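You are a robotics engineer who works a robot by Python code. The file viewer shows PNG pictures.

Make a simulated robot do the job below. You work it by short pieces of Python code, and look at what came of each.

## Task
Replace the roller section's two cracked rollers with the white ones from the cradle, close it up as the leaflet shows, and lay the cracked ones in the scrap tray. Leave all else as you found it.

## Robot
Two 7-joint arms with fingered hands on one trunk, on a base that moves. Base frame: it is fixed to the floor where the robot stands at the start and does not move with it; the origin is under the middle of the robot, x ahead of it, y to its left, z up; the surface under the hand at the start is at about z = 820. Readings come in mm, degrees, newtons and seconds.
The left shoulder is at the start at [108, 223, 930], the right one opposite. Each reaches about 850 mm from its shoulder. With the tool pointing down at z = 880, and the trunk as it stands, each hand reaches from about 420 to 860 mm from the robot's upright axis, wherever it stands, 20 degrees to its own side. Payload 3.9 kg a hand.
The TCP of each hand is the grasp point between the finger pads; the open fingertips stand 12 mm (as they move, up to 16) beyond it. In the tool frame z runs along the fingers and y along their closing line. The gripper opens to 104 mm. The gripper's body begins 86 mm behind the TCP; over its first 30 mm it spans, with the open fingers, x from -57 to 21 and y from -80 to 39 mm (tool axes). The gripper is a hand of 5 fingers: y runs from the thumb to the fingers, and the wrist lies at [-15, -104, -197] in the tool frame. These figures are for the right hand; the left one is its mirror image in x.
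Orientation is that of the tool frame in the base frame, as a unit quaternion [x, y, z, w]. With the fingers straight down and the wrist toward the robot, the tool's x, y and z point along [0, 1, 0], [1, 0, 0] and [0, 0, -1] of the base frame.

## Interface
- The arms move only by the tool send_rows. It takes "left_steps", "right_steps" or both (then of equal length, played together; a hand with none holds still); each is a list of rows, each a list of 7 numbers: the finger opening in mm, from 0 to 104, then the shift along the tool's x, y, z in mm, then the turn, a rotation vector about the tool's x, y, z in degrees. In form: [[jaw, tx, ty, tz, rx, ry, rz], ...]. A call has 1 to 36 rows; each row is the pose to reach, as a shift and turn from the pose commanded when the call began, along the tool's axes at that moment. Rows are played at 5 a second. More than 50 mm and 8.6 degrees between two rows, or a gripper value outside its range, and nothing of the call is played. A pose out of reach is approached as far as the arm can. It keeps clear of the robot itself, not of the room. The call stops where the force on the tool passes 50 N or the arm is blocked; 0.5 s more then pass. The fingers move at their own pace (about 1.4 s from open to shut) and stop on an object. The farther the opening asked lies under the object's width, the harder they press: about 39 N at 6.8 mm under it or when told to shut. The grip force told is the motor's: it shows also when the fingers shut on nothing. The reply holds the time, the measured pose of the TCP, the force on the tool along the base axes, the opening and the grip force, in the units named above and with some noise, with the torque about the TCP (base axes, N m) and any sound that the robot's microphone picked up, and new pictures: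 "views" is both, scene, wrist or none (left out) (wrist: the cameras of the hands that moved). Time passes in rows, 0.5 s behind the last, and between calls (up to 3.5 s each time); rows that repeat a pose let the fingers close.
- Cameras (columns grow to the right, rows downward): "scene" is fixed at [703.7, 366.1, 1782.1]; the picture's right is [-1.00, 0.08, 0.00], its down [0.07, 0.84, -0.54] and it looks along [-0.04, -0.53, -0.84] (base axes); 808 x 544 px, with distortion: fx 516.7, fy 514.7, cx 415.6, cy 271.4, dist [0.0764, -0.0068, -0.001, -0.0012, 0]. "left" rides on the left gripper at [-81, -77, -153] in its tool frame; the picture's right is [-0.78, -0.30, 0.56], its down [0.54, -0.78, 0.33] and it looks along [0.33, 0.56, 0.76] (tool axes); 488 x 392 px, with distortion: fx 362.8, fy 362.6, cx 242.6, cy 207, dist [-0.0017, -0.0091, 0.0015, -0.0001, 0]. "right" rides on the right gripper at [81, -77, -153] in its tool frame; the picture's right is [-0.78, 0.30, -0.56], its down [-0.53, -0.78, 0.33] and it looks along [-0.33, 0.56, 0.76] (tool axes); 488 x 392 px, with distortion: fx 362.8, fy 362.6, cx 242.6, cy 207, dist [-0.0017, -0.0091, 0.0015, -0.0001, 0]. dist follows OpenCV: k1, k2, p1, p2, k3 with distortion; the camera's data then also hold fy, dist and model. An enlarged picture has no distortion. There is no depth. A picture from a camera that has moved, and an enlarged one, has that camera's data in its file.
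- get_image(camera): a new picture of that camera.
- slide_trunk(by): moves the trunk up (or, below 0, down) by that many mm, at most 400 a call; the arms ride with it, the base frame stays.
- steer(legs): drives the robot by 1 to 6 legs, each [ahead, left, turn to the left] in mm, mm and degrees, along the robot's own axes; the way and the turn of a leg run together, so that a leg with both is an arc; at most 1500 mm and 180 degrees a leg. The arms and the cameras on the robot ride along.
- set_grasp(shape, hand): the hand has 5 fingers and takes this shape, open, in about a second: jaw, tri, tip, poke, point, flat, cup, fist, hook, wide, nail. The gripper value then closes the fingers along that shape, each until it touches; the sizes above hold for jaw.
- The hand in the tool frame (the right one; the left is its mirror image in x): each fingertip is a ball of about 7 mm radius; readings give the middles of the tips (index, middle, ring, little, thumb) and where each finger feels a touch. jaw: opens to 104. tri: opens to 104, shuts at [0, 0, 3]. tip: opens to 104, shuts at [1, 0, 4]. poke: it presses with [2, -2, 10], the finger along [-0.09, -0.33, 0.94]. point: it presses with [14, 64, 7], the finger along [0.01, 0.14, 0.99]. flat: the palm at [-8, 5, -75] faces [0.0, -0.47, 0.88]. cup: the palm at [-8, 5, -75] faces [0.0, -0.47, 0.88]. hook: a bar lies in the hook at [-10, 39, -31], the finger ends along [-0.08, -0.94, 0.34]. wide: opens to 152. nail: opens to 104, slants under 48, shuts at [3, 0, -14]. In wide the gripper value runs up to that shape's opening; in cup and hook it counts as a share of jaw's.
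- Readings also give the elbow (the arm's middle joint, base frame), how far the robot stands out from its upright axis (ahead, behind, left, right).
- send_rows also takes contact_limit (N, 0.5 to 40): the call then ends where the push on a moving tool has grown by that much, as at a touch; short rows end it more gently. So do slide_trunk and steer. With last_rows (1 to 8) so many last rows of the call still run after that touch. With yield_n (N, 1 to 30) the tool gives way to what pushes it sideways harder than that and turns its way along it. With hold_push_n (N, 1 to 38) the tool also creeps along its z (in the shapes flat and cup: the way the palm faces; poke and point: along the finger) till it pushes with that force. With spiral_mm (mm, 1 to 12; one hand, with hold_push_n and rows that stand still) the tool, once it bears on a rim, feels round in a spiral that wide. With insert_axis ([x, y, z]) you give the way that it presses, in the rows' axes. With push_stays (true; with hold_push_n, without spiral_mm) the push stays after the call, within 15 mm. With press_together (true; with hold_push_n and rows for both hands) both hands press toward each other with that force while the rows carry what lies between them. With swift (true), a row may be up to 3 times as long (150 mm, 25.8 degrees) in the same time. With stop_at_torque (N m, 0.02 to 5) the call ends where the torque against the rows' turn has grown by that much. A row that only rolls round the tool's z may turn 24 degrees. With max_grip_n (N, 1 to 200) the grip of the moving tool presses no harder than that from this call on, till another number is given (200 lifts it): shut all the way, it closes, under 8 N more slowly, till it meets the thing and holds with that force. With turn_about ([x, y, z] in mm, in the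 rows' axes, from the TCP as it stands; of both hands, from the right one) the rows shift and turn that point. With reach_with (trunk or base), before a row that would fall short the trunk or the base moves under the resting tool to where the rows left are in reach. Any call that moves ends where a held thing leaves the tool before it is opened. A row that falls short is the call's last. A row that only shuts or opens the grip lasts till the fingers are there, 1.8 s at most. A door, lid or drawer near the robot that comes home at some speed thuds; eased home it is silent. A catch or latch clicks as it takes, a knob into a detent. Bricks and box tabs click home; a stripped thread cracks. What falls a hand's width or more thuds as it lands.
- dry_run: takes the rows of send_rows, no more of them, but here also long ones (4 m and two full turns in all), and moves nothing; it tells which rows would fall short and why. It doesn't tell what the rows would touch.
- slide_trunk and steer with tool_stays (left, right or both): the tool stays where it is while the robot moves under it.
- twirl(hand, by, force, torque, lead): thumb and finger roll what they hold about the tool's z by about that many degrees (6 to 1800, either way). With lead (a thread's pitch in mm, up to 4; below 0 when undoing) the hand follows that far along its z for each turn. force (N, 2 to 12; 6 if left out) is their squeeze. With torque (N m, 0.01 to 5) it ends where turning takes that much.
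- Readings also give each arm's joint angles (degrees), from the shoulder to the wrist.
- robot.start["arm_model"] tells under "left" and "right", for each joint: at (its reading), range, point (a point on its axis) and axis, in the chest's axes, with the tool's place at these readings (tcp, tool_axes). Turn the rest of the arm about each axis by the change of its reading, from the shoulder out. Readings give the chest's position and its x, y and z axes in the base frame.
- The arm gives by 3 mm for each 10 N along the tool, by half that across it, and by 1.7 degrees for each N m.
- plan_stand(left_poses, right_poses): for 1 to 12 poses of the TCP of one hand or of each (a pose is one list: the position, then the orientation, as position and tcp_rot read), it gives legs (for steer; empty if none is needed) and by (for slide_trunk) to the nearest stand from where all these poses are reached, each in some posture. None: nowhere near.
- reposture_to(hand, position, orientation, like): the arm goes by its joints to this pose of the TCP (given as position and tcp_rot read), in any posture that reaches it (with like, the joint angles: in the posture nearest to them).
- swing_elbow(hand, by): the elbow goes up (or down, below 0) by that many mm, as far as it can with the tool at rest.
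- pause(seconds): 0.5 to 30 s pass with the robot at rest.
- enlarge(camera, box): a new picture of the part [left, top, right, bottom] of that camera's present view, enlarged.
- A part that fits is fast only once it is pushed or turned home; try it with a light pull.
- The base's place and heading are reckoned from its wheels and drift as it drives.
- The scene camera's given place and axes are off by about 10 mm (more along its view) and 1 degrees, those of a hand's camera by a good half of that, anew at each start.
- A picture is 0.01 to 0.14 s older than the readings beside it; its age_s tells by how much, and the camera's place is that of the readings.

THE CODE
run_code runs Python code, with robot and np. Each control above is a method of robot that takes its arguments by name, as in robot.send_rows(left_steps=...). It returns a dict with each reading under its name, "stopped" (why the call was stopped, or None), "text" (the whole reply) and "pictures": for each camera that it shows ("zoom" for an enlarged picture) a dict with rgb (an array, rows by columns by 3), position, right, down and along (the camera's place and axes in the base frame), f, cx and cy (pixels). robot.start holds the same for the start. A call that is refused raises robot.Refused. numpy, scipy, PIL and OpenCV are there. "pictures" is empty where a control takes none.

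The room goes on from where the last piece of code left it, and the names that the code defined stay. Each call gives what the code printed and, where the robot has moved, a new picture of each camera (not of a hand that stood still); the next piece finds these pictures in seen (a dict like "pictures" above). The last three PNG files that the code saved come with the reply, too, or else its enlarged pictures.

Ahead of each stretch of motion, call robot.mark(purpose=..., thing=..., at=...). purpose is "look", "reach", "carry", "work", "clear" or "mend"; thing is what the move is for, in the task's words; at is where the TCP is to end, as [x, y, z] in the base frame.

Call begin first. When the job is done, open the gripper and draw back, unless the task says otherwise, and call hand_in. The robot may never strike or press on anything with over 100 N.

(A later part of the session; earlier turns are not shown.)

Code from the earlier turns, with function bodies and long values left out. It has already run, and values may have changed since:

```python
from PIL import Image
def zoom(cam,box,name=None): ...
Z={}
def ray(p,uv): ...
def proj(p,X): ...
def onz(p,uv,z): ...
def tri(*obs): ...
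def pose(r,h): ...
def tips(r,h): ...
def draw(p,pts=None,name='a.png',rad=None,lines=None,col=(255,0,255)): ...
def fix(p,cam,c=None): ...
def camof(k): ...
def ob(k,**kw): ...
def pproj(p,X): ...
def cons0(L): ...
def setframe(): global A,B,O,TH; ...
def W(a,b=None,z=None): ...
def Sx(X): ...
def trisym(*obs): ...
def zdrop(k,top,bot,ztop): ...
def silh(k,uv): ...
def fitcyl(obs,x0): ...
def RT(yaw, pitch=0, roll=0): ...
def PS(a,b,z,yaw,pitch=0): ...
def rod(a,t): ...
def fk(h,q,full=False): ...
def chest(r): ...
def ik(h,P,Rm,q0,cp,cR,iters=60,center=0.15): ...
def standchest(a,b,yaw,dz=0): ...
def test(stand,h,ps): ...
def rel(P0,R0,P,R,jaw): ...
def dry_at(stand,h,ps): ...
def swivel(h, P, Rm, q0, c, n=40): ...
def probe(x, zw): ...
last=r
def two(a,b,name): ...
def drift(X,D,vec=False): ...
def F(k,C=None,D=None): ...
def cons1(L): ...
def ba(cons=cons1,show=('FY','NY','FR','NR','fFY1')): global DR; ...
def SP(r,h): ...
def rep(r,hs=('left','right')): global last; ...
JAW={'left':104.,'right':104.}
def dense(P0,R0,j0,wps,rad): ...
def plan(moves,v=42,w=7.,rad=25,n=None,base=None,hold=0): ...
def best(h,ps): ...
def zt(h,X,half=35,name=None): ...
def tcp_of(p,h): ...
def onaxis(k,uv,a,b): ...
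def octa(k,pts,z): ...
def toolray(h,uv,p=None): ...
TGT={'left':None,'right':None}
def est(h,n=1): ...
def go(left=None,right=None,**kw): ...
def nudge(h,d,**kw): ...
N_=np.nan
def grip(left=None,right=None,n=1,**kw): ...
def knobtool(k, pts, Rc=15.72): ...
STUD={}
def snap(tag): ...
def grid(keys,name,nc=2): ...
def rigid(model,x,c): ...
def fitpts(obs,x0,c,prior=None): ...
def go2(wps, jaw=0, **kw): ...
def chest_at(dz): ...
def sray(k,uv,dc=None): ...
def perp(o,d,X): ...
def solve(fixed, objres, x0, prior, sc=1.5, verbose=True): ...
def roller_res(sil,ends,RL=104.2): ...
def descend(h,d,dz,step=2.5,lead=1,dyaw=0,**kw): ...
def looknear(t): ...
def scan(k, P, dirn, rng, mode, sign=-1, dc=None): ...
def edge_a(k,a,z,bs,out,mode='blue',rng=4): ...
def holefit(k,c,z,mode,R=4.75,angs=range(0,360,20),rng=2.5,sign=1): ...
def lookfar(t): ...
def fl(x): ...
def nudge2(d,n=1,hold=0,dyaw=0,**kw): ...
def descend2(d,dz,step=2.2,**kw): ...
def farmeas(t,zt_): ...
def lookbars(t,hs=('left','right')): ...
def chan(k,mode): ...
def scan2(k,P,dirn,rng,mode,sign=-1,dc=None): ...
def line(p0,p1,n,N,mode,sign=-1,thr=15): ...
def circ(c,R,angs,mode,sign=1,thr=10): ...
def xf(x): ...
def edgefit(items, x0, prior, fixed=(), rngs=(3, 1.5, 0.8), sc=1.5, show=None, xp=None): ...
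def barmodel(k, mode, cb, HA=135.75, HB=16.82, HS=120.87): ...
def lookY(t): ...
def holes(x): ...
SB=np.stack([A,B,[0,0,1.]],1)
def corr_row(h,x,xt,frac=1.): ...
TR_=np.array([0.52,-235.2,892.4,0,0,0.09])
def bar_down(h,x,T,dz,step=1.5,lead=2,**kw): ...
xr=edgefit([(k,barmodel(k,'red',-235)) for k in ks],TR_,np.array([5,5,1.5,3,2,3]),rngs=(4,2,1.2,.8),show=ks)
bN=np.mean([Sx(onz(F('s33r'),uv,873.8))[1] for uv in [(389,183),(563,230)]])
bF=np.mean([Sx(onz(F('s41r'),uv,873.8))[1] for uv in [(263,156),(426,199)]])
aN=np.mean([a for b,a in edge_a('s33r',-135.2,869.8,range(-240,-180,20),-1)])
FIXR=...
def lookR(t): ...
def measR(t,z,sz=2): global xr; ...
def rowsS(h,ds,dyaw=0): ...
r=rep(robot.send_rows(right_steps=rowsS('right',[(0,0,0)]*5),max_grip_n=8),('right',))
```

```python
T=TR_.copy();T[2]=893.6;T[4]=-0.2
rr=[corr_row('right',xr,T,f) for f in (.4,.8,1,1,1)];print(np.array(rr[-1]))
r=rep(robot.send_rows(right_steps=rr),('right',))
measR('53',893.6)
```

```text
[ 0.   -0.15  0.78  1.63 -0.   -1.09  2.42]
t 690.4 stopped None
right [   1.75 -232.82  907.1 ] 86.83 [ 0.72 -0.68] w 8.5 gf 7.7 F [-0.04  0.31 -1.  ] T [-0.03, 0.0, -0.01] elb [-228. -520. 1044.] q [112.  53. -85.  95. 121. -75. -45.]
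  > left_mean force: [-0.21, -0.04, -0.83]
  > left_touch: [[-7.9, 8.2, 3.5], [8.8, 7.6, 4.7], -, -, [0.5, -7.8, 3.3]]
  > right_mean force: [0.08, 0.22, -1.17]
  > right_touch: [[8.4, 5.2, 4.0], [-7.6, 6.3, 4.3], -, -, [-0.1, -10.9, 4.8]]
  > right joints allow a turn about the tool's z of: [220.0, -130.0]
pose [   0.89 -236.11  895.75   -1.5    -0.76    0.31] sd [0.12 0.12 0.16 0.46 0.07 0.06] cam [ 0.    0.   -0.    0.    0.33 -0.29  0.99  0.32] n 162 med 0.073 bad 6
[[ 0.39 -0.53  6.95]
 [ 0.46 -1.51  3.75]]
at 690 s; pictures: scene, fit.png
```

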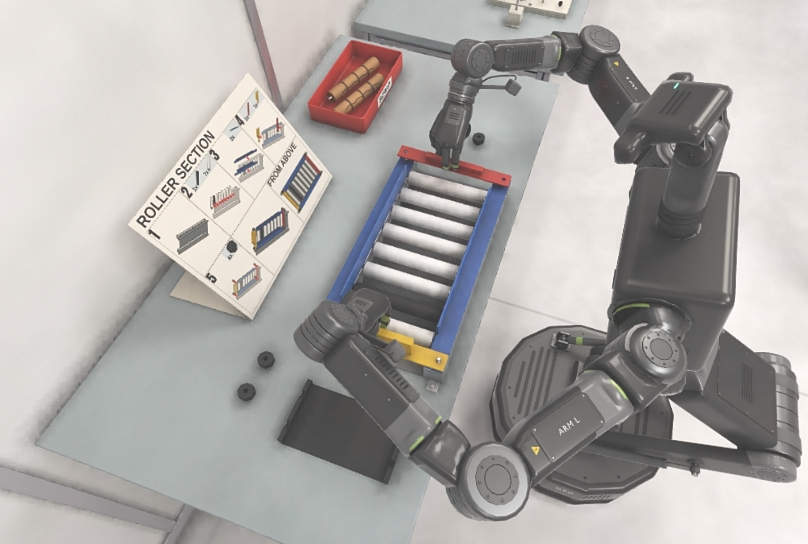

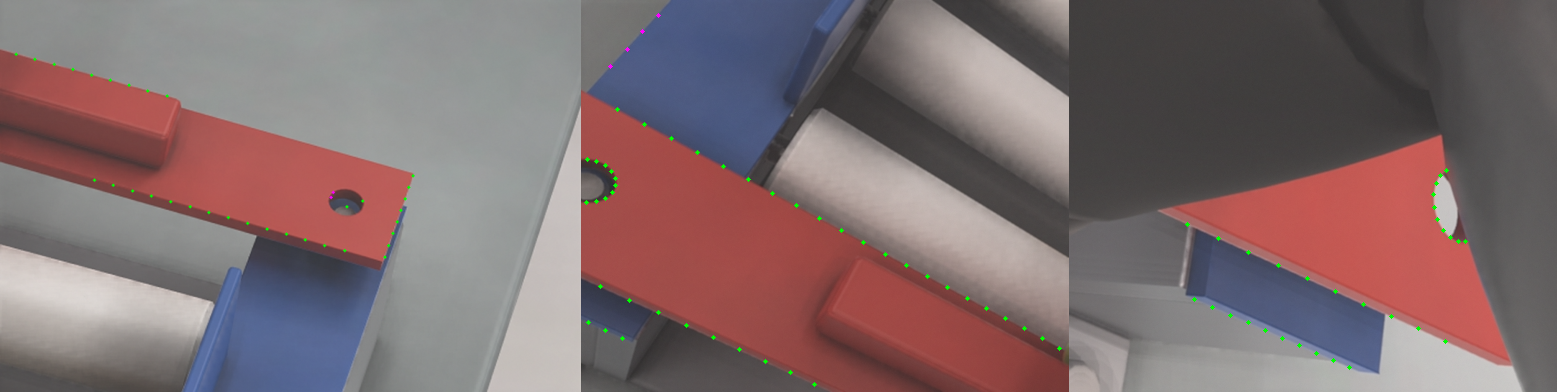

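```python
def measR(t,x0,sz=2):
    global xr
    ks=lookR(t)
    xr=edgefit([(k,barmodel(k,'red',-235)) for k in ks],np.array(x0,float),np.array([5,5,sz,3,2,5]),fixed=[(k,FIXR) for k in ks[2:]],rngs=(3,2,1.2,.8),show=ks[:3])
    print(holes(xr)-[STUD['FR'],STUD['NR']])
measR('53',T)
```

```text
pose [   0.83 -235.35  894.63   -1.27   -1.32   -0.07] sd [0.09 0.25 0.28 0.3  0.12 0.11] cam [ 0.   -0.   -0.   -0.    0.5   0.4   0.6   0.16] n 188 med 0.047 bad 2
[[ 0.35 -0.54  7.01]
 [ 0.46  0.05  1.45]]
at 690 s; pictures: fit.png
```

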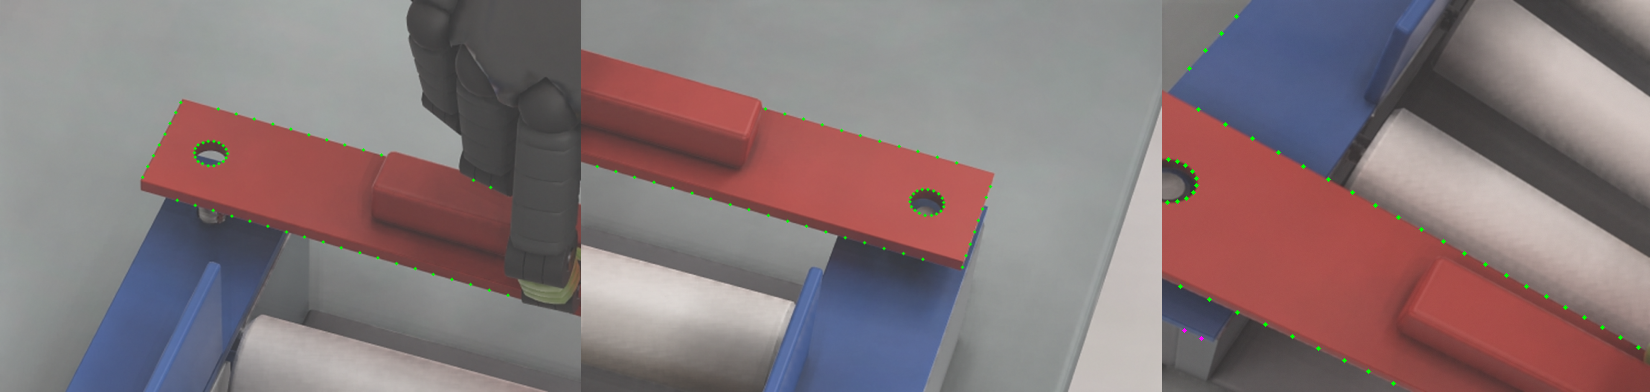

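```python
robot.mark(purpose='carry',thing='red end bar',at=list(W(1,-233,890)))
r=rep(robot.send_rows(right_steps=rowsS('right',[(-0.2,0,-1.5),(-0.3,0,-3),(-0.3,0,-4.5)])),('right',))
measR('54',xr+[-.3,0,-4.5,0,0,0])
```

```text
t 691.4 stopped None
right [   1.25 -233.17  902.4 ] 86.83 [ 0.83 -0.66] w 8.5 gf 8.4 F [ 0.31 -0.19 -1.9 ] T [0.01, -0.02, 0.03] elb [-231. -522. 1039.] q [112.  54. -85.  95. 121. -75. -46.]
  > left_touch: [[-9.4, 8.0, 2.8], [8.9, 7.1, 4.5], -, -, [-0.1, -7.6, 2.8]]
  > right_touch: [[9.1, 5.3, 3.9], [-7.6, 6.1, 3.9], -, -, [-0.3, -11.3, 3.8]]
  > right joints allow a turn about the tool's z of: [220.0, -130.0]
pose [   0.33 -236.03  889.39   -1.3    -1.49    0.06] sd [0.08 0.12 0.14 0.3  0.06 0.06] cam [-0.   -0.   -0.   -0.    0.18  1.6   0.62  0.22] n 188 med 0.049 bad 1
[[-0.15 -0.96  2.13]
 [-0.02 -0.89 -4.14]]
at 691 s; pictures: scene, right, fit.png
```

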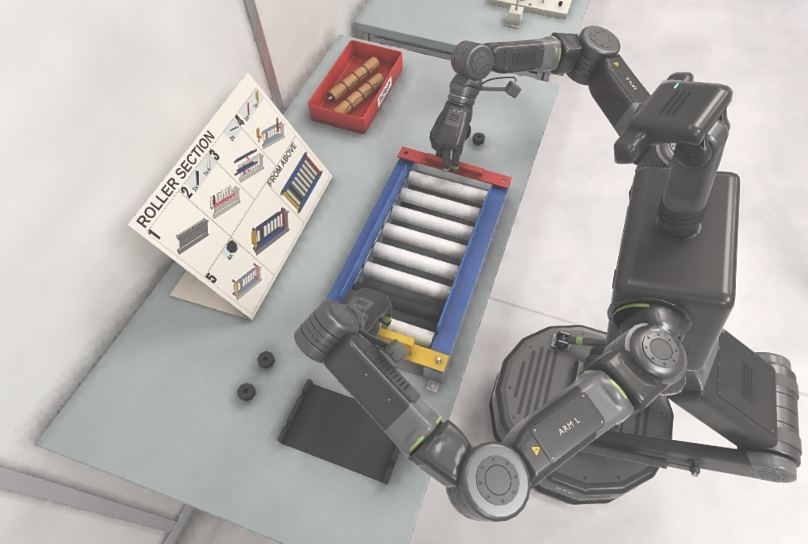

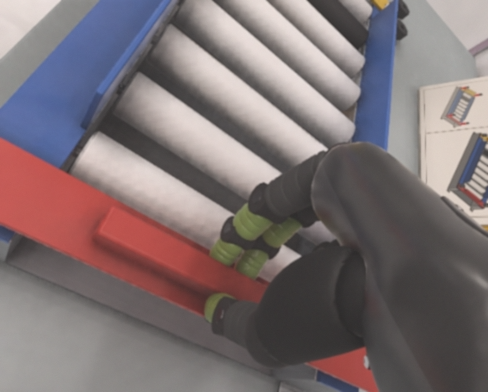

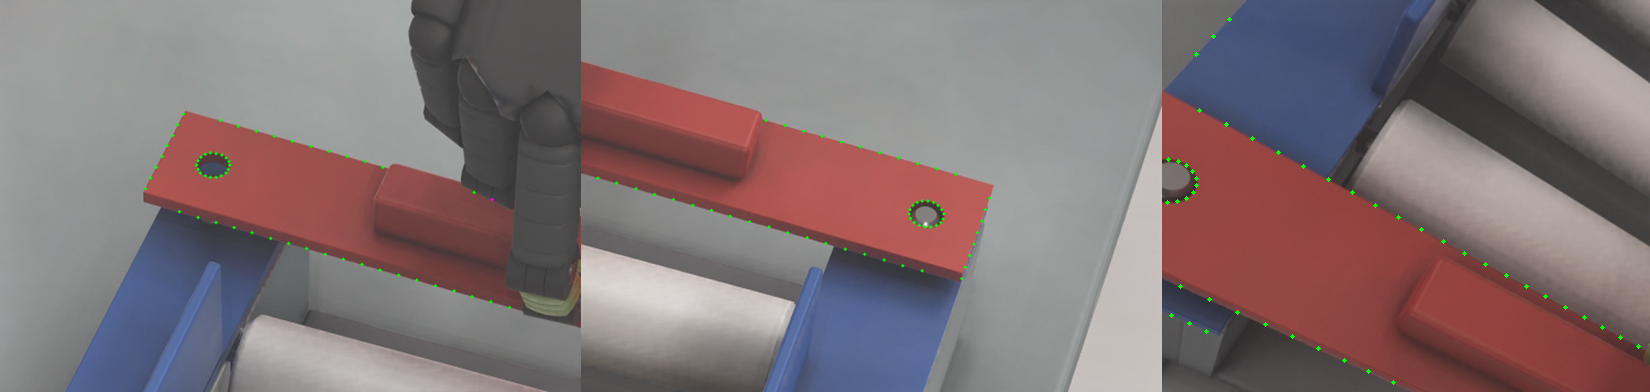

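```python
P,R=pose(last,'right');rows=[]
for z,tl in ((1.5,0),(3,0),(4.5,0),(6,.3),(7.5,.7),(9,1.1),(10.5,1.4),(12.2,1.4)):
    rows.append([0.]+[float(u) for u in R.inv().apply(SB@np.array([0.2*tl,0.2,-z]))]+[float(u) for u in R.inv().apply(B*tl)])
r=rep(robot.send_rows(right_steps=rows,contact_limit=4),('right',))
measR('55',[0.4,-235.4,878.5,0,0,0.1])
```

```text
t 693.3 stopped None
right [  -0.01 -233.32  890.6 ] 86.61 [-0.25 -0.52] w 10.3 gf 7.9 F [-0.53  0.42  0.4 ] T [0.01, 0.01, 0.04] elb [-227. -523. 1036.] q [110.  54. -85.  95. 121. -74. -46.]
  > left_touch: [[-8.6, 8.2, 3.2], [8.5, 7.0, 3.9], -, -, [0.3, -8.7, 3.3]]
  > right_touch: [[7.5, 4.9, 2.5], [-8.9, 6.2, 4.6], -, -, [0.5, -10.7, 3.5]]
  > right joints allow a turn about the tool's z of: [220.0, -130.0]
pose [  -0.35 -235.13  877.99   -0.32    0.08   -0.22] sd [0.09 0.12 0.14 0.29 0.07 0.06] cam [ 0.   -0.    0.    0.    0.36 -0.57  0.31  0.2 ] n 176 med 0.039 bad 2
[[ -0.9   -0.6  -12.59]
 [ -0.85   0.69 -12.23]]
at 693 s; pictures: scene, right, fit.png
```

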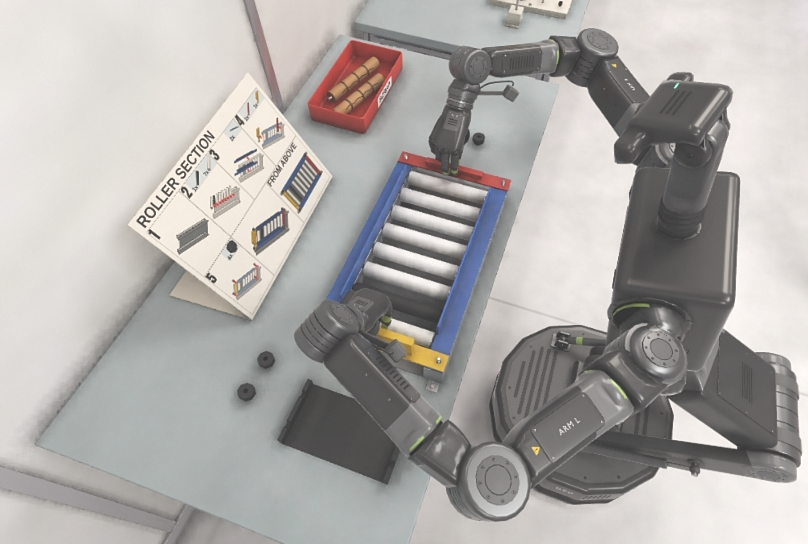

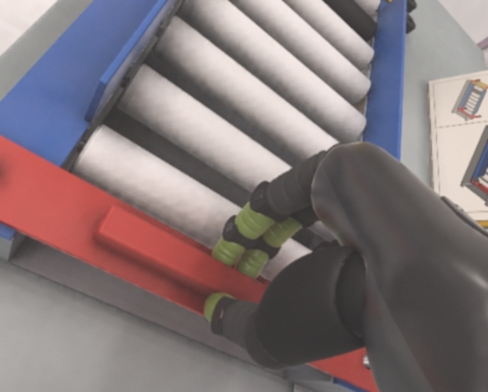

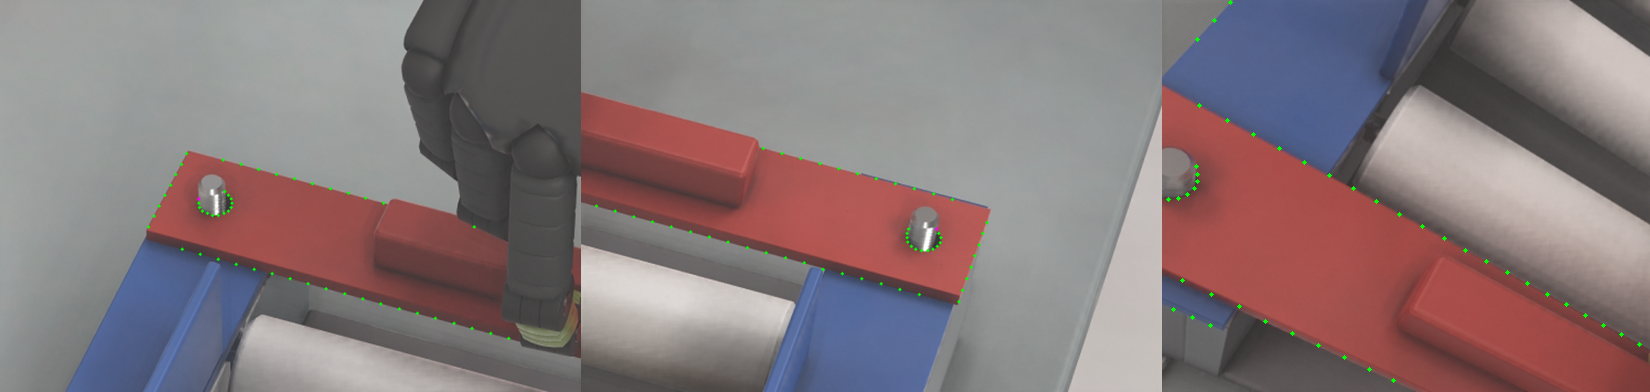

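```python
robot.mark(purpose='clear',thing='end bars',at=list(W(4,234,965)))
grip(30,28)
robot.mark(purpose='reach',thing='knobs',at=list(W(205,330,900)))
r=go(left=[(N_,N_,975,None,34),(205,330,950,-5,70),(205,330,905,0,90)],right=[(N_,N_,945,None,34),(60,-400,940,55,70),(60,-400,905,45,90)],rad=35)
r=robot.set_grasp(shape='tip',hand='left');r=rep(robot.set_grasp(shape='tip',hand='right'));JAW['left']=JAW['right']=104.
Z['s56A']=zoom('scene',[297,300,367,347]);Z['s56B']=zoom('scene',[400,338,470,385]);Z['s56C']=zoom('scene',[380,138,450,185]);Z['s56D']=zoom('scene',[462,160,532,207])
grid(['s56C','s56D','s56A','s56B'],'a.png')
BY=edgefit([(k,barmodel(k,'yellow',234)) for k in ('s56A','s56B')],[0.3,234.4,877.8,0,0,0],np.array([3,3,.1,.1,.1,1]))
BR=edgefit([(k,barmodel(k,'red',-235)) for k in ('s56C','s56D')],[0,-235.1,877.8,0,0,0],np.array([3,3,.1,.1,.1,1]))
```

```text
t 694.9 stopped None
left [  4.22 234.77 913.3 ] -92.69 [-0.7  -0.61] w 30.4 gf 0.1 F [-0.45 -0.21 -0.3 ] T [-0.04, -0.01, 0.01] elb [-253.  445. 1040.] q [112.  58. -85.  82. 128. -88. -64.]
right [  -1.24 -232.35  890.5 ] 86.61 [-0.36 -0.54] w 27.4 gf 0.0 F [0.55 0.48 0.3 ] T [0.0, -0.02, 0.04] elb [-227. -523. 1036.] q [110.  54. -85.  95. 121. -74. -46.]
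  > left_mean force: [-0.15, -0.28, 0.2]
  > right_mean force: [-0.07, 0.26, 0.8]
  > left joints allow a turn about the tool's z of: [100.0, -240.0]
  > right joints allow a turn about the tool's z of: [220.0, -130.0]
t 699.5 stopped None
left [205.83 329.35 904.3 ] -0.27 [-0.28 -0.23] w 89.8 gf 0.1 F [-0.19 -0.31  0.1 ] T [0.01, 0.02, -0.01] elb [-198.  390. 1067.] q [117.  44. -99.  57.  90. -60.  14.]
right [  61.5  -401.76  904.8 ] 45.16 [-0.15 -0.21] w 92.0 gf 0.1 F [ 0.53 -0.42 -0.4 ] T [-0.04, 0.01, 0.0] elb [-288. -563. 1041.] q [114.  66. -88.  84. 110. -69. -28.]
  > left joints allow a turn about the tool's z of: [40.0, -80.0]
  > right joints allow a turn about the tool's z of: [190.0, -70.0]
t 701.3 stopped None
left [205.83 329.35 904.2 ] -0.27 [-0.28 -0.23] w 101.9 gf 0.1 F [ 0.11  0.71 -1.  ] T [0.0, 0.01, 0.01] elb [-198.  390. 1067.] q [117.  44. -99.  57.  90. -60.  14.]
right [  61.59 -401.72  904.9 ] 45.16 [-0.15 -0.21] w 89.5 gf 0.1 F [-0.76 -0.03  0.2 ] T [-0.01, -0.01, -0.01] elb [-288. -563. 1041.] q [114.  66. -88.  84. 110. -69. -28.]
pose [ -0.32 234.67 877.81  -0.02  -0.02  -0.29] sd [0.1  0.1  0.1  0.1  0.1  0.06] cam [0. 0. 0. 0. 0. 0. 0. 0.] n 69 med 0.101 bad 3
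pose [  -0.27 -235.31  877.8    -0.03   -0.     -0.13] sd [0.08 0.11 0.1  0.1  0.08 0.08] cam [0. 0. 0. 0. 0. 0. 0. 0.] n 105 med 0.041 bad 1
at 702 s; pictures: scene, right, left, a.png
```

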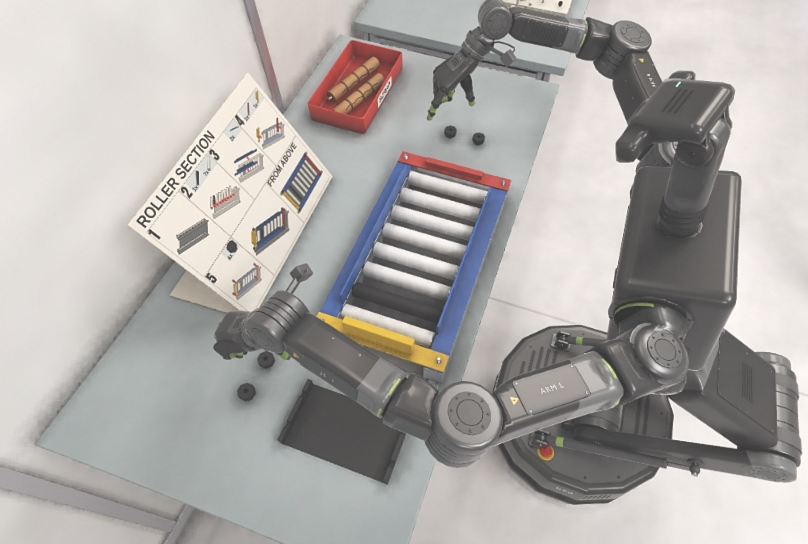

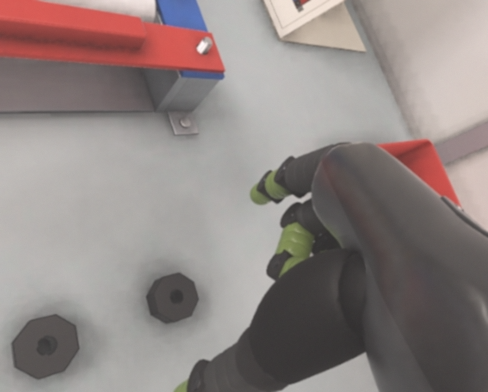

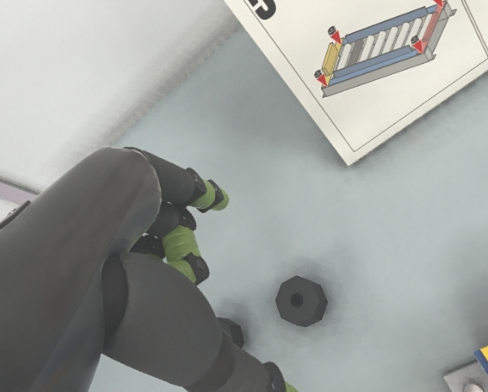

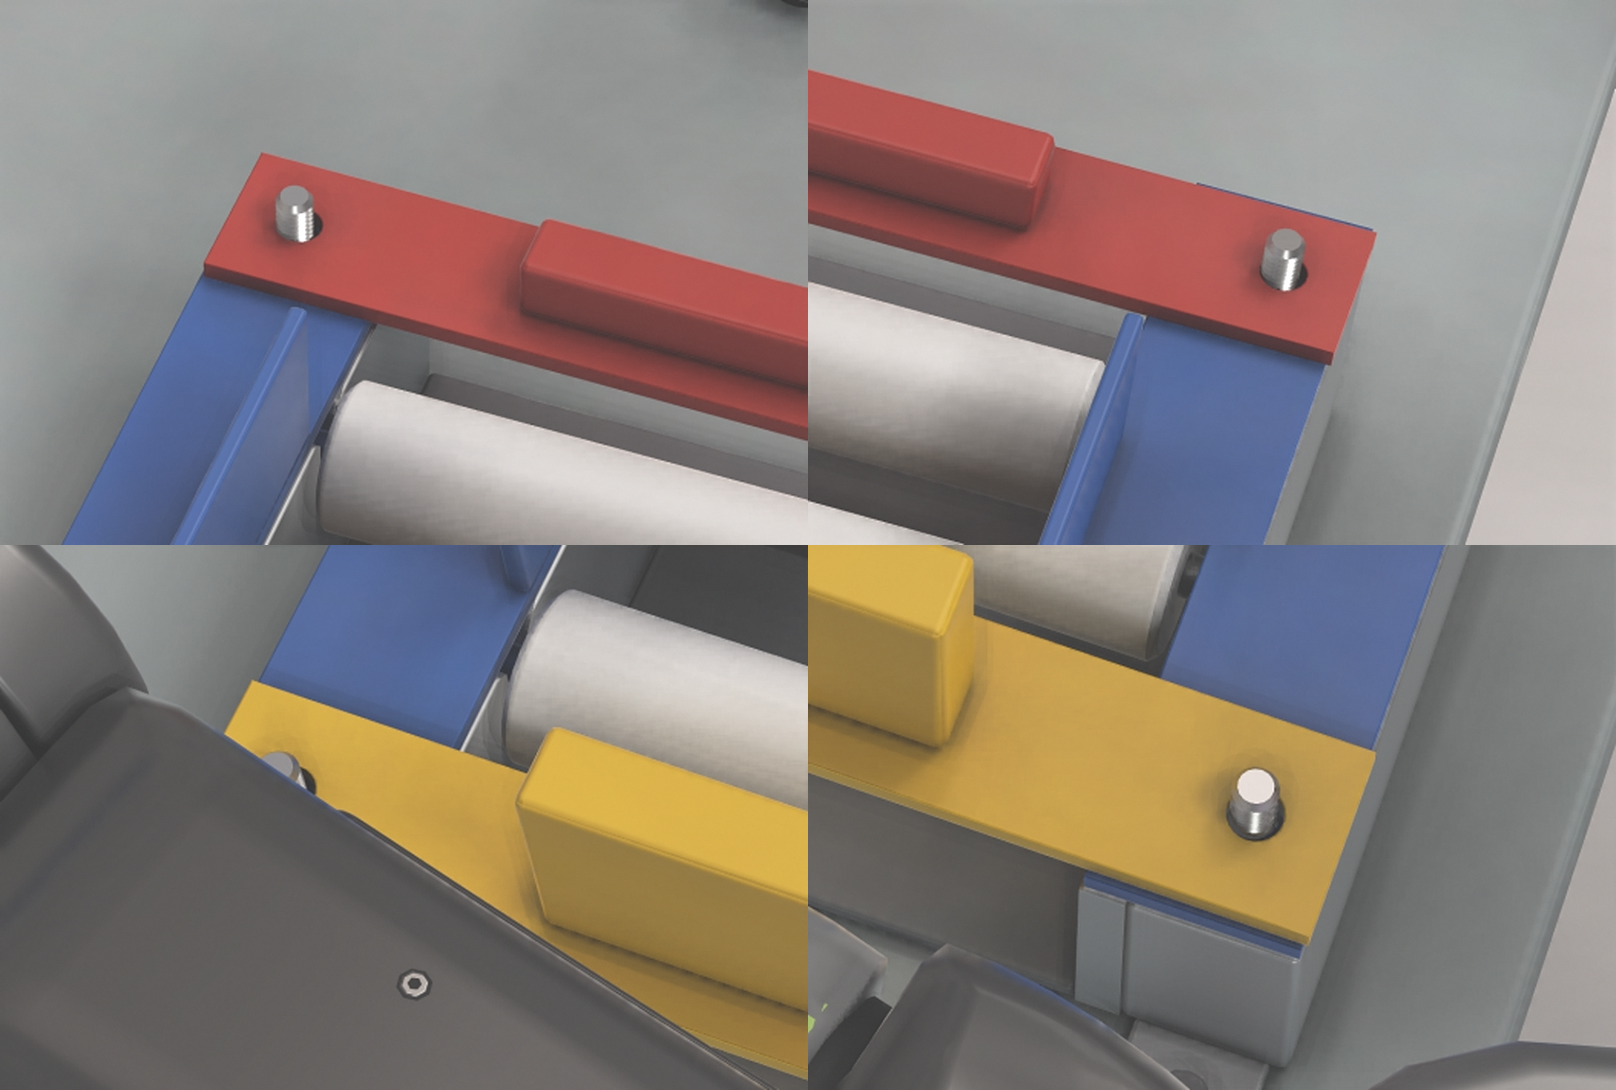

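```python
Z['lk1']=zt('left',W(205,330,842),32)
Z['rk1']=zt('right',W(60,-400,842),32)
two('lk1','rk1','a.png')
Z['lw']=robot.get_image(camera='left')['pictures']['left'];Z['rw']=robot.get_image(camera='right')['pictures']['right']
two('lw','rw','b.png')
Z['sw']=robot.get_image(camera='scene')['pictures']['scene'];Image.fromarray(Z['sw']['rgb']).save('c.png')
print(Z['lk1']['rgb'].shape)
```

```text
(392, 488, 3)
at 706 s; pictures: a.png, b.png, c.png
```

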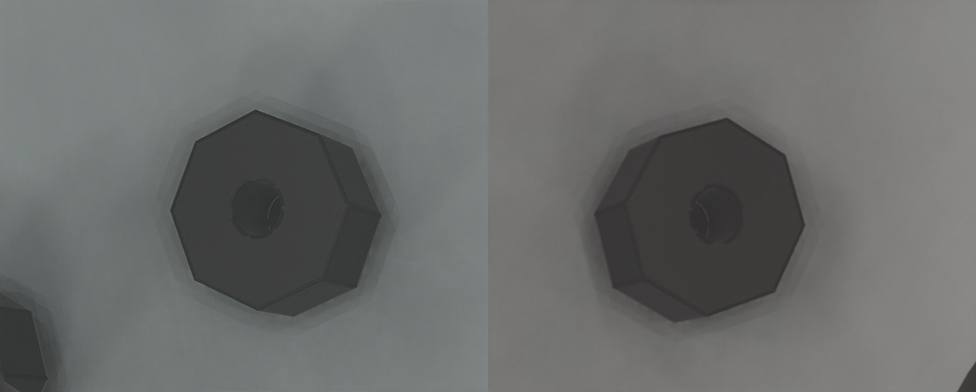

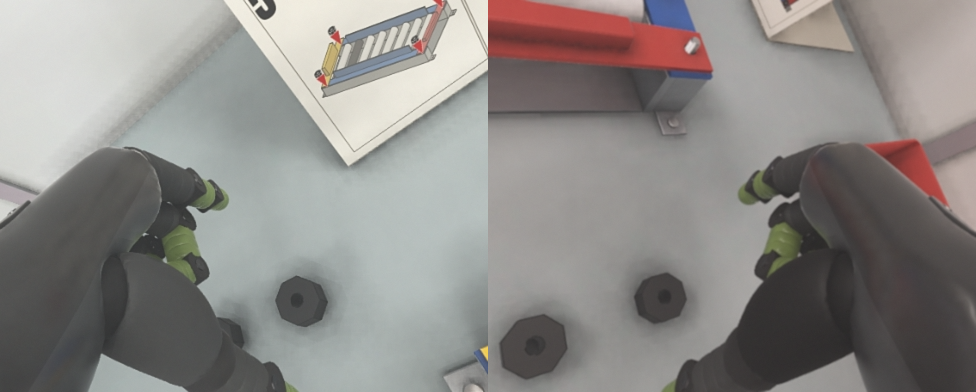

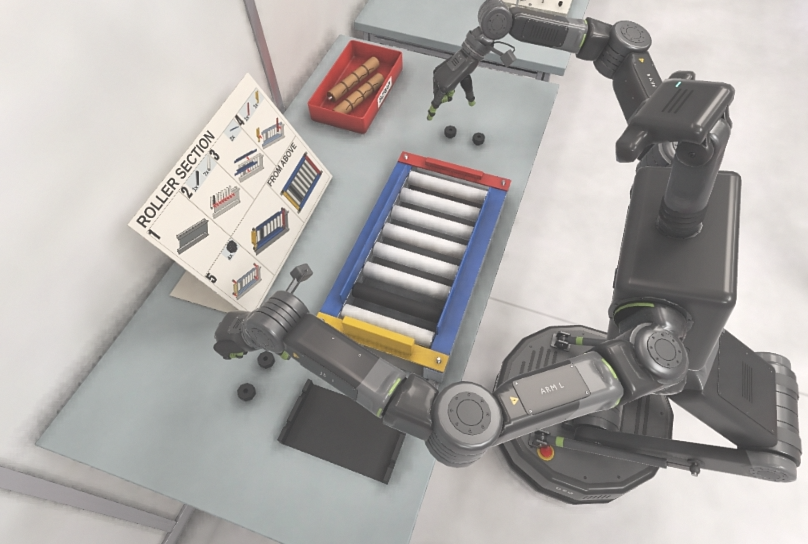

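```python
print(octa('lk1',[(256,110),(196,141),(171,210),(194,280),(257,310),(321,277),(347,203),(320,135)],842.3))
print(octa('rk1',[(727-488,118),(785-488,155),(804-488,225),(776-488,291),(709-488,315),(643-488,279),(626-488,203),(663-488,135)],842.3))
for k,pts in (('lk1',[((347,203),(381,215)),((321,277),(357,287)),((257,310),(294,316))]),('rk1',[((138,203),(106,215)),((155,279),(125,287)),((221,315),(187,322))])):
    for t,b in pts:
        T=Sx(onz(F(k),t,842.3));print(T,onaxis(k,b,T[0],T[1]))
print(last['left_fingertips'] if 'left_fingertips' in last else [k for k in last])
```

```text
(array([202.2 , 328.62, 842.3 ]), np.float64(15.826927916515492), np.float64(20.39246290773102))
(array([  56.61, -402.08,  842.3 ]), np.float64(15.780682786747445), np.float64(19.755276065947864))
[195.85 314.28 842.3 ] [195.81 314.32 827.94]
[187.63 323.15 842.3 ] [187.43 323.29 827.64]
[187.66 335.24 842.3 ] [187.73 335.2  828.3 ]
[  42.35 -395.51  842.3 ] [  42.35 -395.49  828.1 ]
[  41.39 -407.38  842.3 ] [  41.38 -407.4   829.48]
[  49.94 -416.32  842.3 ] [  49.93 -416.38  828.73]
[[0.2, 57.3, 3.2], [8.9, -3.0, -47.0], [24.5, -7.1, -56.5], [37.9, -7.9, -62.1], [-0.2, -59.1, 1.8]]
at 706 s; pictures: none, as the robot has not moved
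```

```python
robot.mark(purpose='reach',thing='knobs',at=[float(x) for x in W(202.2,328.6,839)])
go(left=[(202.6,328.7,870,-2.1,60),(202.6,328.7,839.5,-2.1,44)],right=[(57,-401.9,870,42.3,60),(57,-401.9,839.5,42.3,44)],v=14,rad=10,hold=1)
Z['lk2']=zt('left',W(202.2,328.6,838),32)
Z['rk2']=zt('right',W(56.6,-402.1,838),32)
two('lk2','rk2','a.png')
print(last['left_fingertips'],last['right_fingertips'])
```

```text
t 708.9 stopped None
left [202.35 329.48 839.9 ] -1.86 [0. 0.] w 44.7 gf 0.1 F [0.02 0.67 0.1 ] T [-0.01, 0.03, 0.01] elb [-202.  400. 1044.] q [ 112.   46. -102.   61.   89.  -52.   15.]
right [  57.5  -402.65  840.1 ] 42.3 [-0.25 -0.07] w 43.7 gf 0.0 F [-0.52  0.86  1.  ] T [0.01, -0.03, -0.02] elb [-302. -569. 1025.] q [109.  69. -92.  89. 107. -59. -26.]
  > left joints allow a turn about the tool's z of: [40.0, -90.0]
  > right joints allow a turn about the tool's z of: [210.0, -120.0]
[[-0.5, 29.6, 3.7], [8.9, -5.0, -47.2], [25.7, -6.2, -55.1], [35.4, -7.5, -61.0], [-0.7, -30.3, 2.9]] [[-0.7, 29.0, 4.2], [-9.1, -3.9, -47.6], [-24.4, -6.5, -56.2], [-36.5, -7.6, -62.3], [0.2, -29.3, 3.2]]
at 709 s; pictures: scene, right, left, a.png
```

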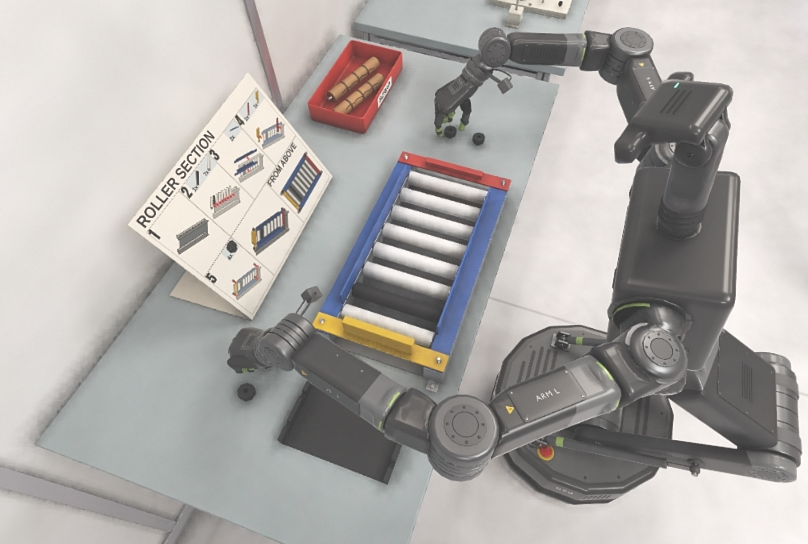

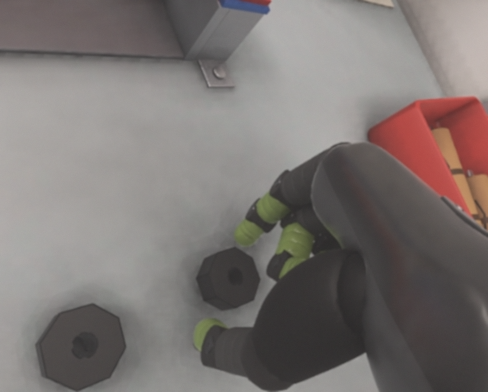

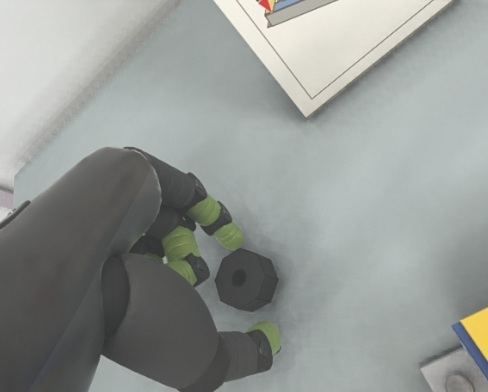

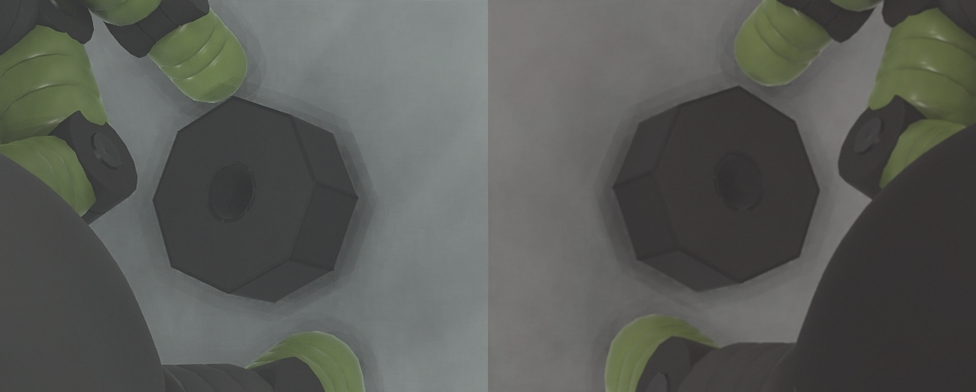

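```python
RK=15.72;HK=14.0
def knobmodel(k,x,N=8,skip=(),mode='grey',thr=8):
    # origin: middle of the top; flats' normals at 0,45.. in the knob frame
    Rm,t=xf(x);o=Rm.T@(Sx(F(k)['position'])-t);S=[];ap=RK*np.cos(np.pi/8)
    face=[o[0]*np.cos(i*np.pi/4)+o[1]*np.sin(i*np.pi/4)>ap for i in range(8)]
    for i in range(8):
        th=i*np.pi/4;n=np.array([np.cos(th),np.sin(th),0]);z=-HK if face[i] else 0
        c0=RK*np.array([np.cos(th-np.pi/8),np.sin(th-np.pi/8),0]);c1=RK*np.array([np.cos(th+np.pi/8),np.sin(th+np.pi/8),0])
        if i not in skip: S+=line(c0*.92+c1*.08+[0,0,z],c1*.92+c0*.08+[0,0,z],n,N,mode,1,thr)
        j=(i+1)%8
        if face[i]!=face[j]:
            u=c1-o;u[2]=0;u/=np.linalg.norm(u);m=np.array([-u[1],u[0],0]);m*=np.sign(m@c1)
            S+=line(c1+[0,0,-1],c1+[0,0,-HK+1],m,N,mode,1,thr)
    return S
def knobfit(keys,x0,prior=(3,3,3,.05,.05,10),**kw):
    x0=np.array(x0,float)
    return edgefit([(k,knobmodel(k,x0)) for k in keys],x0,np.array(prior,float),sc=kw.pop('sc',.01),**kw)
def intool(k,x):
    h=camof(k);P,R=tcp_of(Z[k],h);Rm,t=xf(x)
    return R.inv().apply(W(*t)-P),np.degrees(R.inv().apply(SB@Rm[:,2]))[:2],Sx(P)
for k,x0 in (('lk1',[202.2,328.6,842.3,0,0,-2.1]),('rk1',[56.6,-402.1,842.3,0,0,42.3]),('lk2',[202.2,328.6,842.3,0,0,-2.1]),('rk2',[56.6,-402.1,842.3,0,0,42.3])):
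    x=knobfit([k],x0,rngs=(2.5,1.2,.8),show=['lk2'] if k=='lk2' else None);print(k,intool(k,x))
    x=knobfit([k],x0,prior=(3,3,.02,.05,.05,10),rngs=(2.5,1.2,.8));print(k,intool(k,x))
```

```text
pose [201.42 327.75 845.     0.     0.    -1.75] sd [0.41 0.4  0.65 0.05 0.05 0.91] cam [ 0.  0. -0. -0.  0.  0.  0.  0.] n 80 med 0.05 bad 0
lk1 (array([-0.68, -2.4 , 58.04]), array([-0.27, -0.37]), array([204.19, 328.69, 903.02]))
pose [202.24 328.74 842.3   -0.     0.     0.13] sd [0.38 0.33 0.02 0.05 0.05 1.22] cam [-0. -0. -0. -0.  0.  0.  0.  0.] n 80 med 0.195 bad 3
lk1 (array([ 0.33, -1.56, 60.73]), array([-0.27, -0.37]), array([204.19, 328.69, 903.02]))
pose [  55.86 -401.99  843.89   -0.     -0.     42.2 ] sd [0.3  0.45 0.63 0.05 0.05 0.9 ] cam [ 0. -0. -0.  0.  0. -0. -0. -0.] n 80 med 0.042 bad 0
rk1 (array([ 3.21, -4.18, 60.51]), array([-0.12, -0.21]), array([  61.14, -401.04,  904.39]))
pose [  56.58 -402.03  842.3     0.      0.     42.12] sd [0.09 0.46 0.02 0.05 0.05 1.18] cam [-0. -0.  0. -0.  0. -0. -0. -0.] n 80 med 0.11 bad 0
rk1 (array([ 2.67, -3.7 , 62.1 ]), array([-0.12, -0.21]), array([  61.14, -401.04,  904.39]))
pose [201.86 328.09 843.23  -0.     0.    -1.82] sd [0.43 0.43 0.5  0.05 0.05 1.02] cam [ 0.  0. -0.  0.  0.  0.  0.  0.] n 80 med 0.081 bad 0
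lk2 (array([-0.64,  0.72, -6.01]), array([-0.05, -0.09]), array([201.14, 328.75, 837.22]))
pose [202.28 328.58 842.3    0.     0.    -1.85] sd [0.36 0.35 0.02 0.05 0.05 1.16] cam [-0.  0. -0.  0.  0.  0.  0.  0.] n 80 med 0.089 bad 0
lk2 (array([-0.14,  1.13, -5.09]), array([-0.05, -0.09]), array([201.14, 328.75, 837.22]))
pose [  56.16 -400.26  842.61    0.      0.     42.2 ] sd [0.33 0.47 0.5  0.05 0.05 0.99] cam [-0.    0.    0.   -0.    0.   -0.   -0.   -0.02] n 80 med 0.076 bad 0
rk2 (array([ 0.45, -1.18, -3.07]), array([ 0.01, -0.18]), array([  57.32, -399.8 ,  839.54]))
pose [  56.36 -400.28  842.3     0.      0.     42.19] sd [0.09 0.47 0.02 0.05 0.05 1.01] cam [ 0.    0.    0.   -0.    0.   -0.   -0.   -0.02] n 80 med 0.048 bad 0
rk2 (array([ 0.3 , -1.04, -2.76]), array([ 0.01, -0.18]), array([  57.32, -399.8 ,  839.54]))
at 709 s; pictures: fit.png
```

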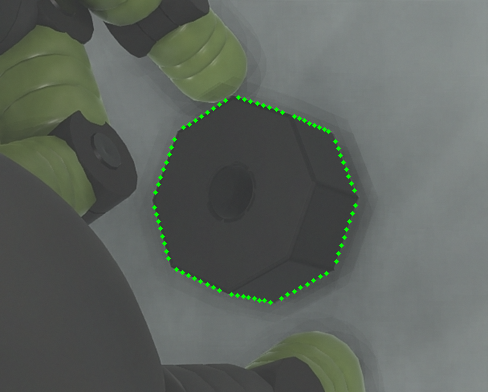

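```python
grip(0,0,max_grip_n=10)
print(last['left_fingertips'],last['right_fingertips'])
def held(h,key,dz=2.7,show=False,zt_=True,prior=(3,3,3,.05,.05,10)):
    P,R=pose(last,h);Z[key]=zt(h,P+np.array([0,0,-2.]),30)
    P,R=tcp_of(Z[key],h);y=R.apply([0,1,0]);yaw=np.degrees(np.arctan2(y@B,y@A))
    x0=np.concatenate([Sx(P)+[0,0,dz],[0,0,yaw]]);S=knobmodel(key,x0,skip=(0,4))
    x=edgefit([(key,S)],x0,np.array(prior,float),sc=.01,rngs=(3,1.2,.8),show=[key] if show else None)
    print(key,intool(key,x),'yaw diff',x[5]-yaw);return x
held('left','lk3',show=True);held('right','rk3')
two('lk3','rk3','a.png')
```

```text
t 710.7 stopped None
left [202.39 329.39 839.9 ] -1.86 [0. 0.] w 25.3 gf 9.8 F [ 0.35 -0.5   1.1 ] T [0.0, -0.02, 0.0] elb [-202.  400. 1044.] q [ 112.   46. -102.   61.   89.  -52.   15.]
right [  57.5  -402.65  840.1 ] 42.3 [-0.25 -0.07] w 24.0 gf 9.9 F [ 0.71 -0.33  0.8 ] T [0.02, -0.01, 0.0] elb [-302. -569. 1025.] q [109.  69. -92.  89. 107. -59. -26.]
  > left_mean force: [0.02, 0.11, -0.04]
  > left_touch: [[0.1, 15.3, 4.2], -, -, -, [0.0, -14.8, 3.3]]
  > right_mean force: [-0.13, -0.23, -0.16]
  > right_touch: [[-0.3, 13.8, 4.2], -, -, -, [0.9, -14.8, 3.0]]
  > left joints allow a turn about the tool's z of: [40.0, -90.0]
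  > right joints allow a turn about the tool's z of: [210.0, -120.0]
[[-0.5, 19.2, 4.4], [8.4, -4.0, -52.1], [25.4, -7.3, -60.1], [36.1, -8.8, -67.3], [-0.1, -20.3, 2.8]] [[0.0, 18.9, 4.4], [-9.0, -2.6, -54.6], [-25.1, -7.2, -60.5], [-36.3, -7.6, -66.8], [0.1, -20.4, 2.7]]
pose [199.87 328.24 842.93   0.     0.    -1.68] sd [0.49 0.46 0.64 0.05 0.05 1.19] cam [ 0.    0.   -0.   -0.01  0.    0.    0.    0.  ] n 59 med 0.079 bad 2
lk3 (array([-0.5 , -1.21, -5.7 ]), array([-0.05, -0.08]), array([201.09, 328.7 , 837.23])) yaw diff 0.0894161996370808
pose [  55.12 -400.91  842.36   -0.      0.     42.91] sd [0.43 0.47 0.65 0.05 0.05 1.16] cam [ 0.    0.    0.   -0.    0.    0.   -0.    0.02] n 56 med 0.06 bad 0
rk3 (array([ 0.61, -2.41, -2.8 ]), array([-0.  , -0.18]), array([  57.31, -399.74,  839.56])) yaw diff 0.5737859132518182
at 711 s; pictures: scene, right, left, fit.png, a.png
```

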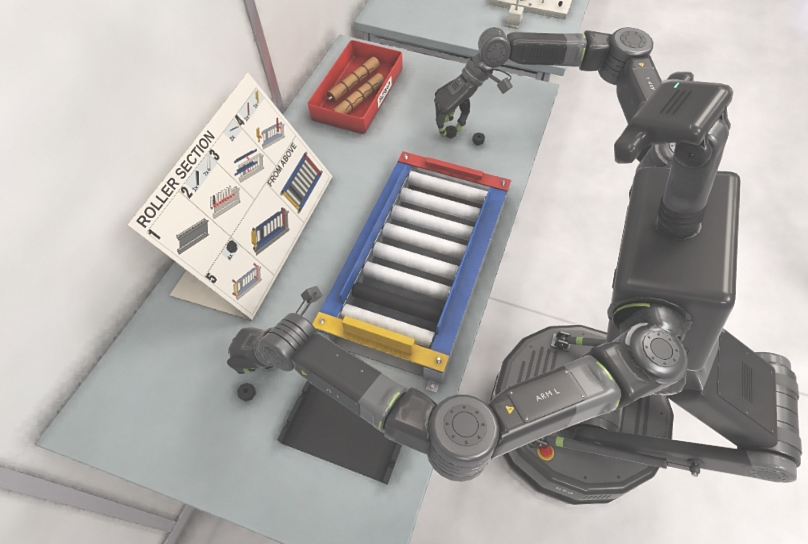

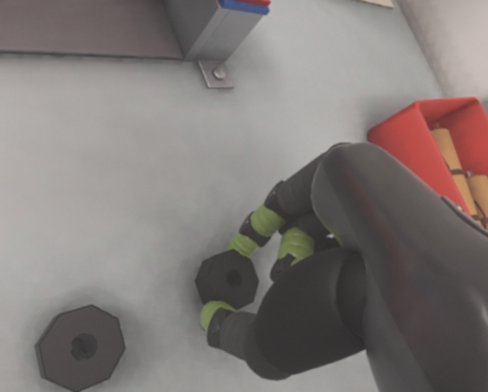

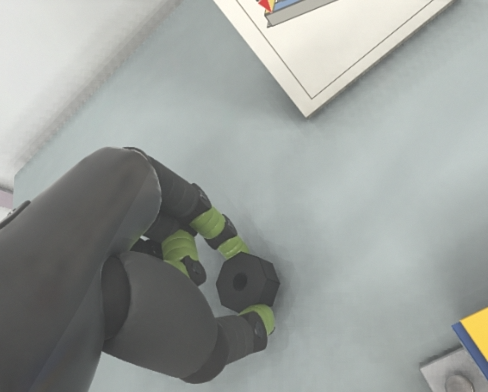

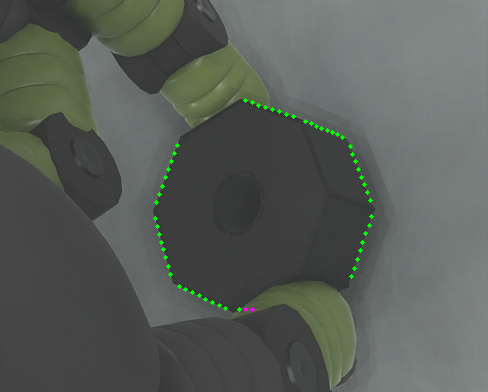

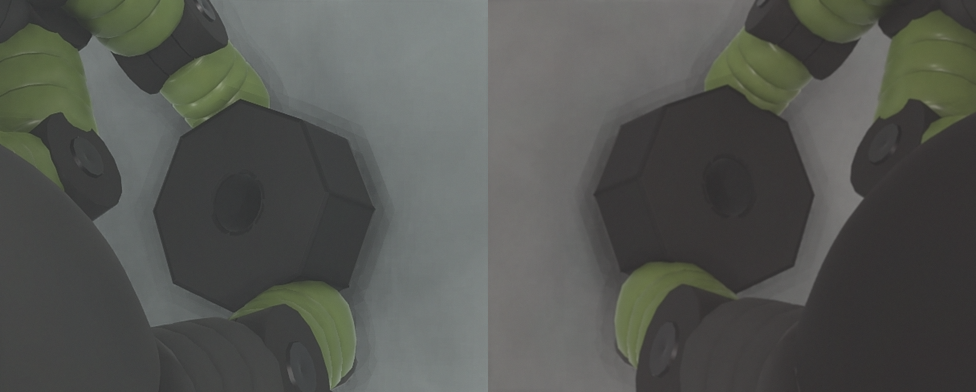

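```python
robot.mark(purpose='carry',thing='knobs',at=[float(x) for x in W(121.07,234.45,930)])
go(left=[(N_,N_,860,None,0),(195,322,932,20,0),(121.07,234.45,932,90,0)],right=[(N_,N_,860,None,0),(62,-390,932,55,0),(121.4,-235.0,932,108,0)],v=30,w=7,rad=30,hold=1)
Z['lk4']=zt('left',W(121,234.4,895),55)
Z['rk4']=zt('right',W(121.4,-235,895),55)
two('lk4','rk4','a.png')
```

```text
t 715.1 stopped None
left [122.51 235.64 933.1 ] 89.8 [0.09 0.14] w 25.2 gf 10.3 F [ 0.21 -0.68 -0.5 ] T [-0.02, -0.01, 0.0] elb [-155.  289. 1130.] q [ 127.   23. -113.   63.   84. -109.  120.]
right [ 120.18 -235.76  934.  ] 107.76 [ 0.08 -0.21] w 24.0 gf 10.0 F [-0.67  0.24  0.4 ] T [-0.01, -0.01, -0.01] elb [-129. -370. 1067.] q [ 113.   21.  -84.   32.  124. -104.  -87.]
  > left_touch: [[-1.1, 13.6, 3.7], -, -, -, [-0.5, -15.4, 3.0]]
  > right_touch: [[-0.4, 14.5, 4.2], -, -, -, [1.0, -14.5, 3.4]]
  > left joints allow a turn about the tool's z of: [190.0, -30.0]
  > right joints allow a turn about the tool's z of: [220.0, 0.0]
at 715 s; pictures: scene, right, left, a.png
```

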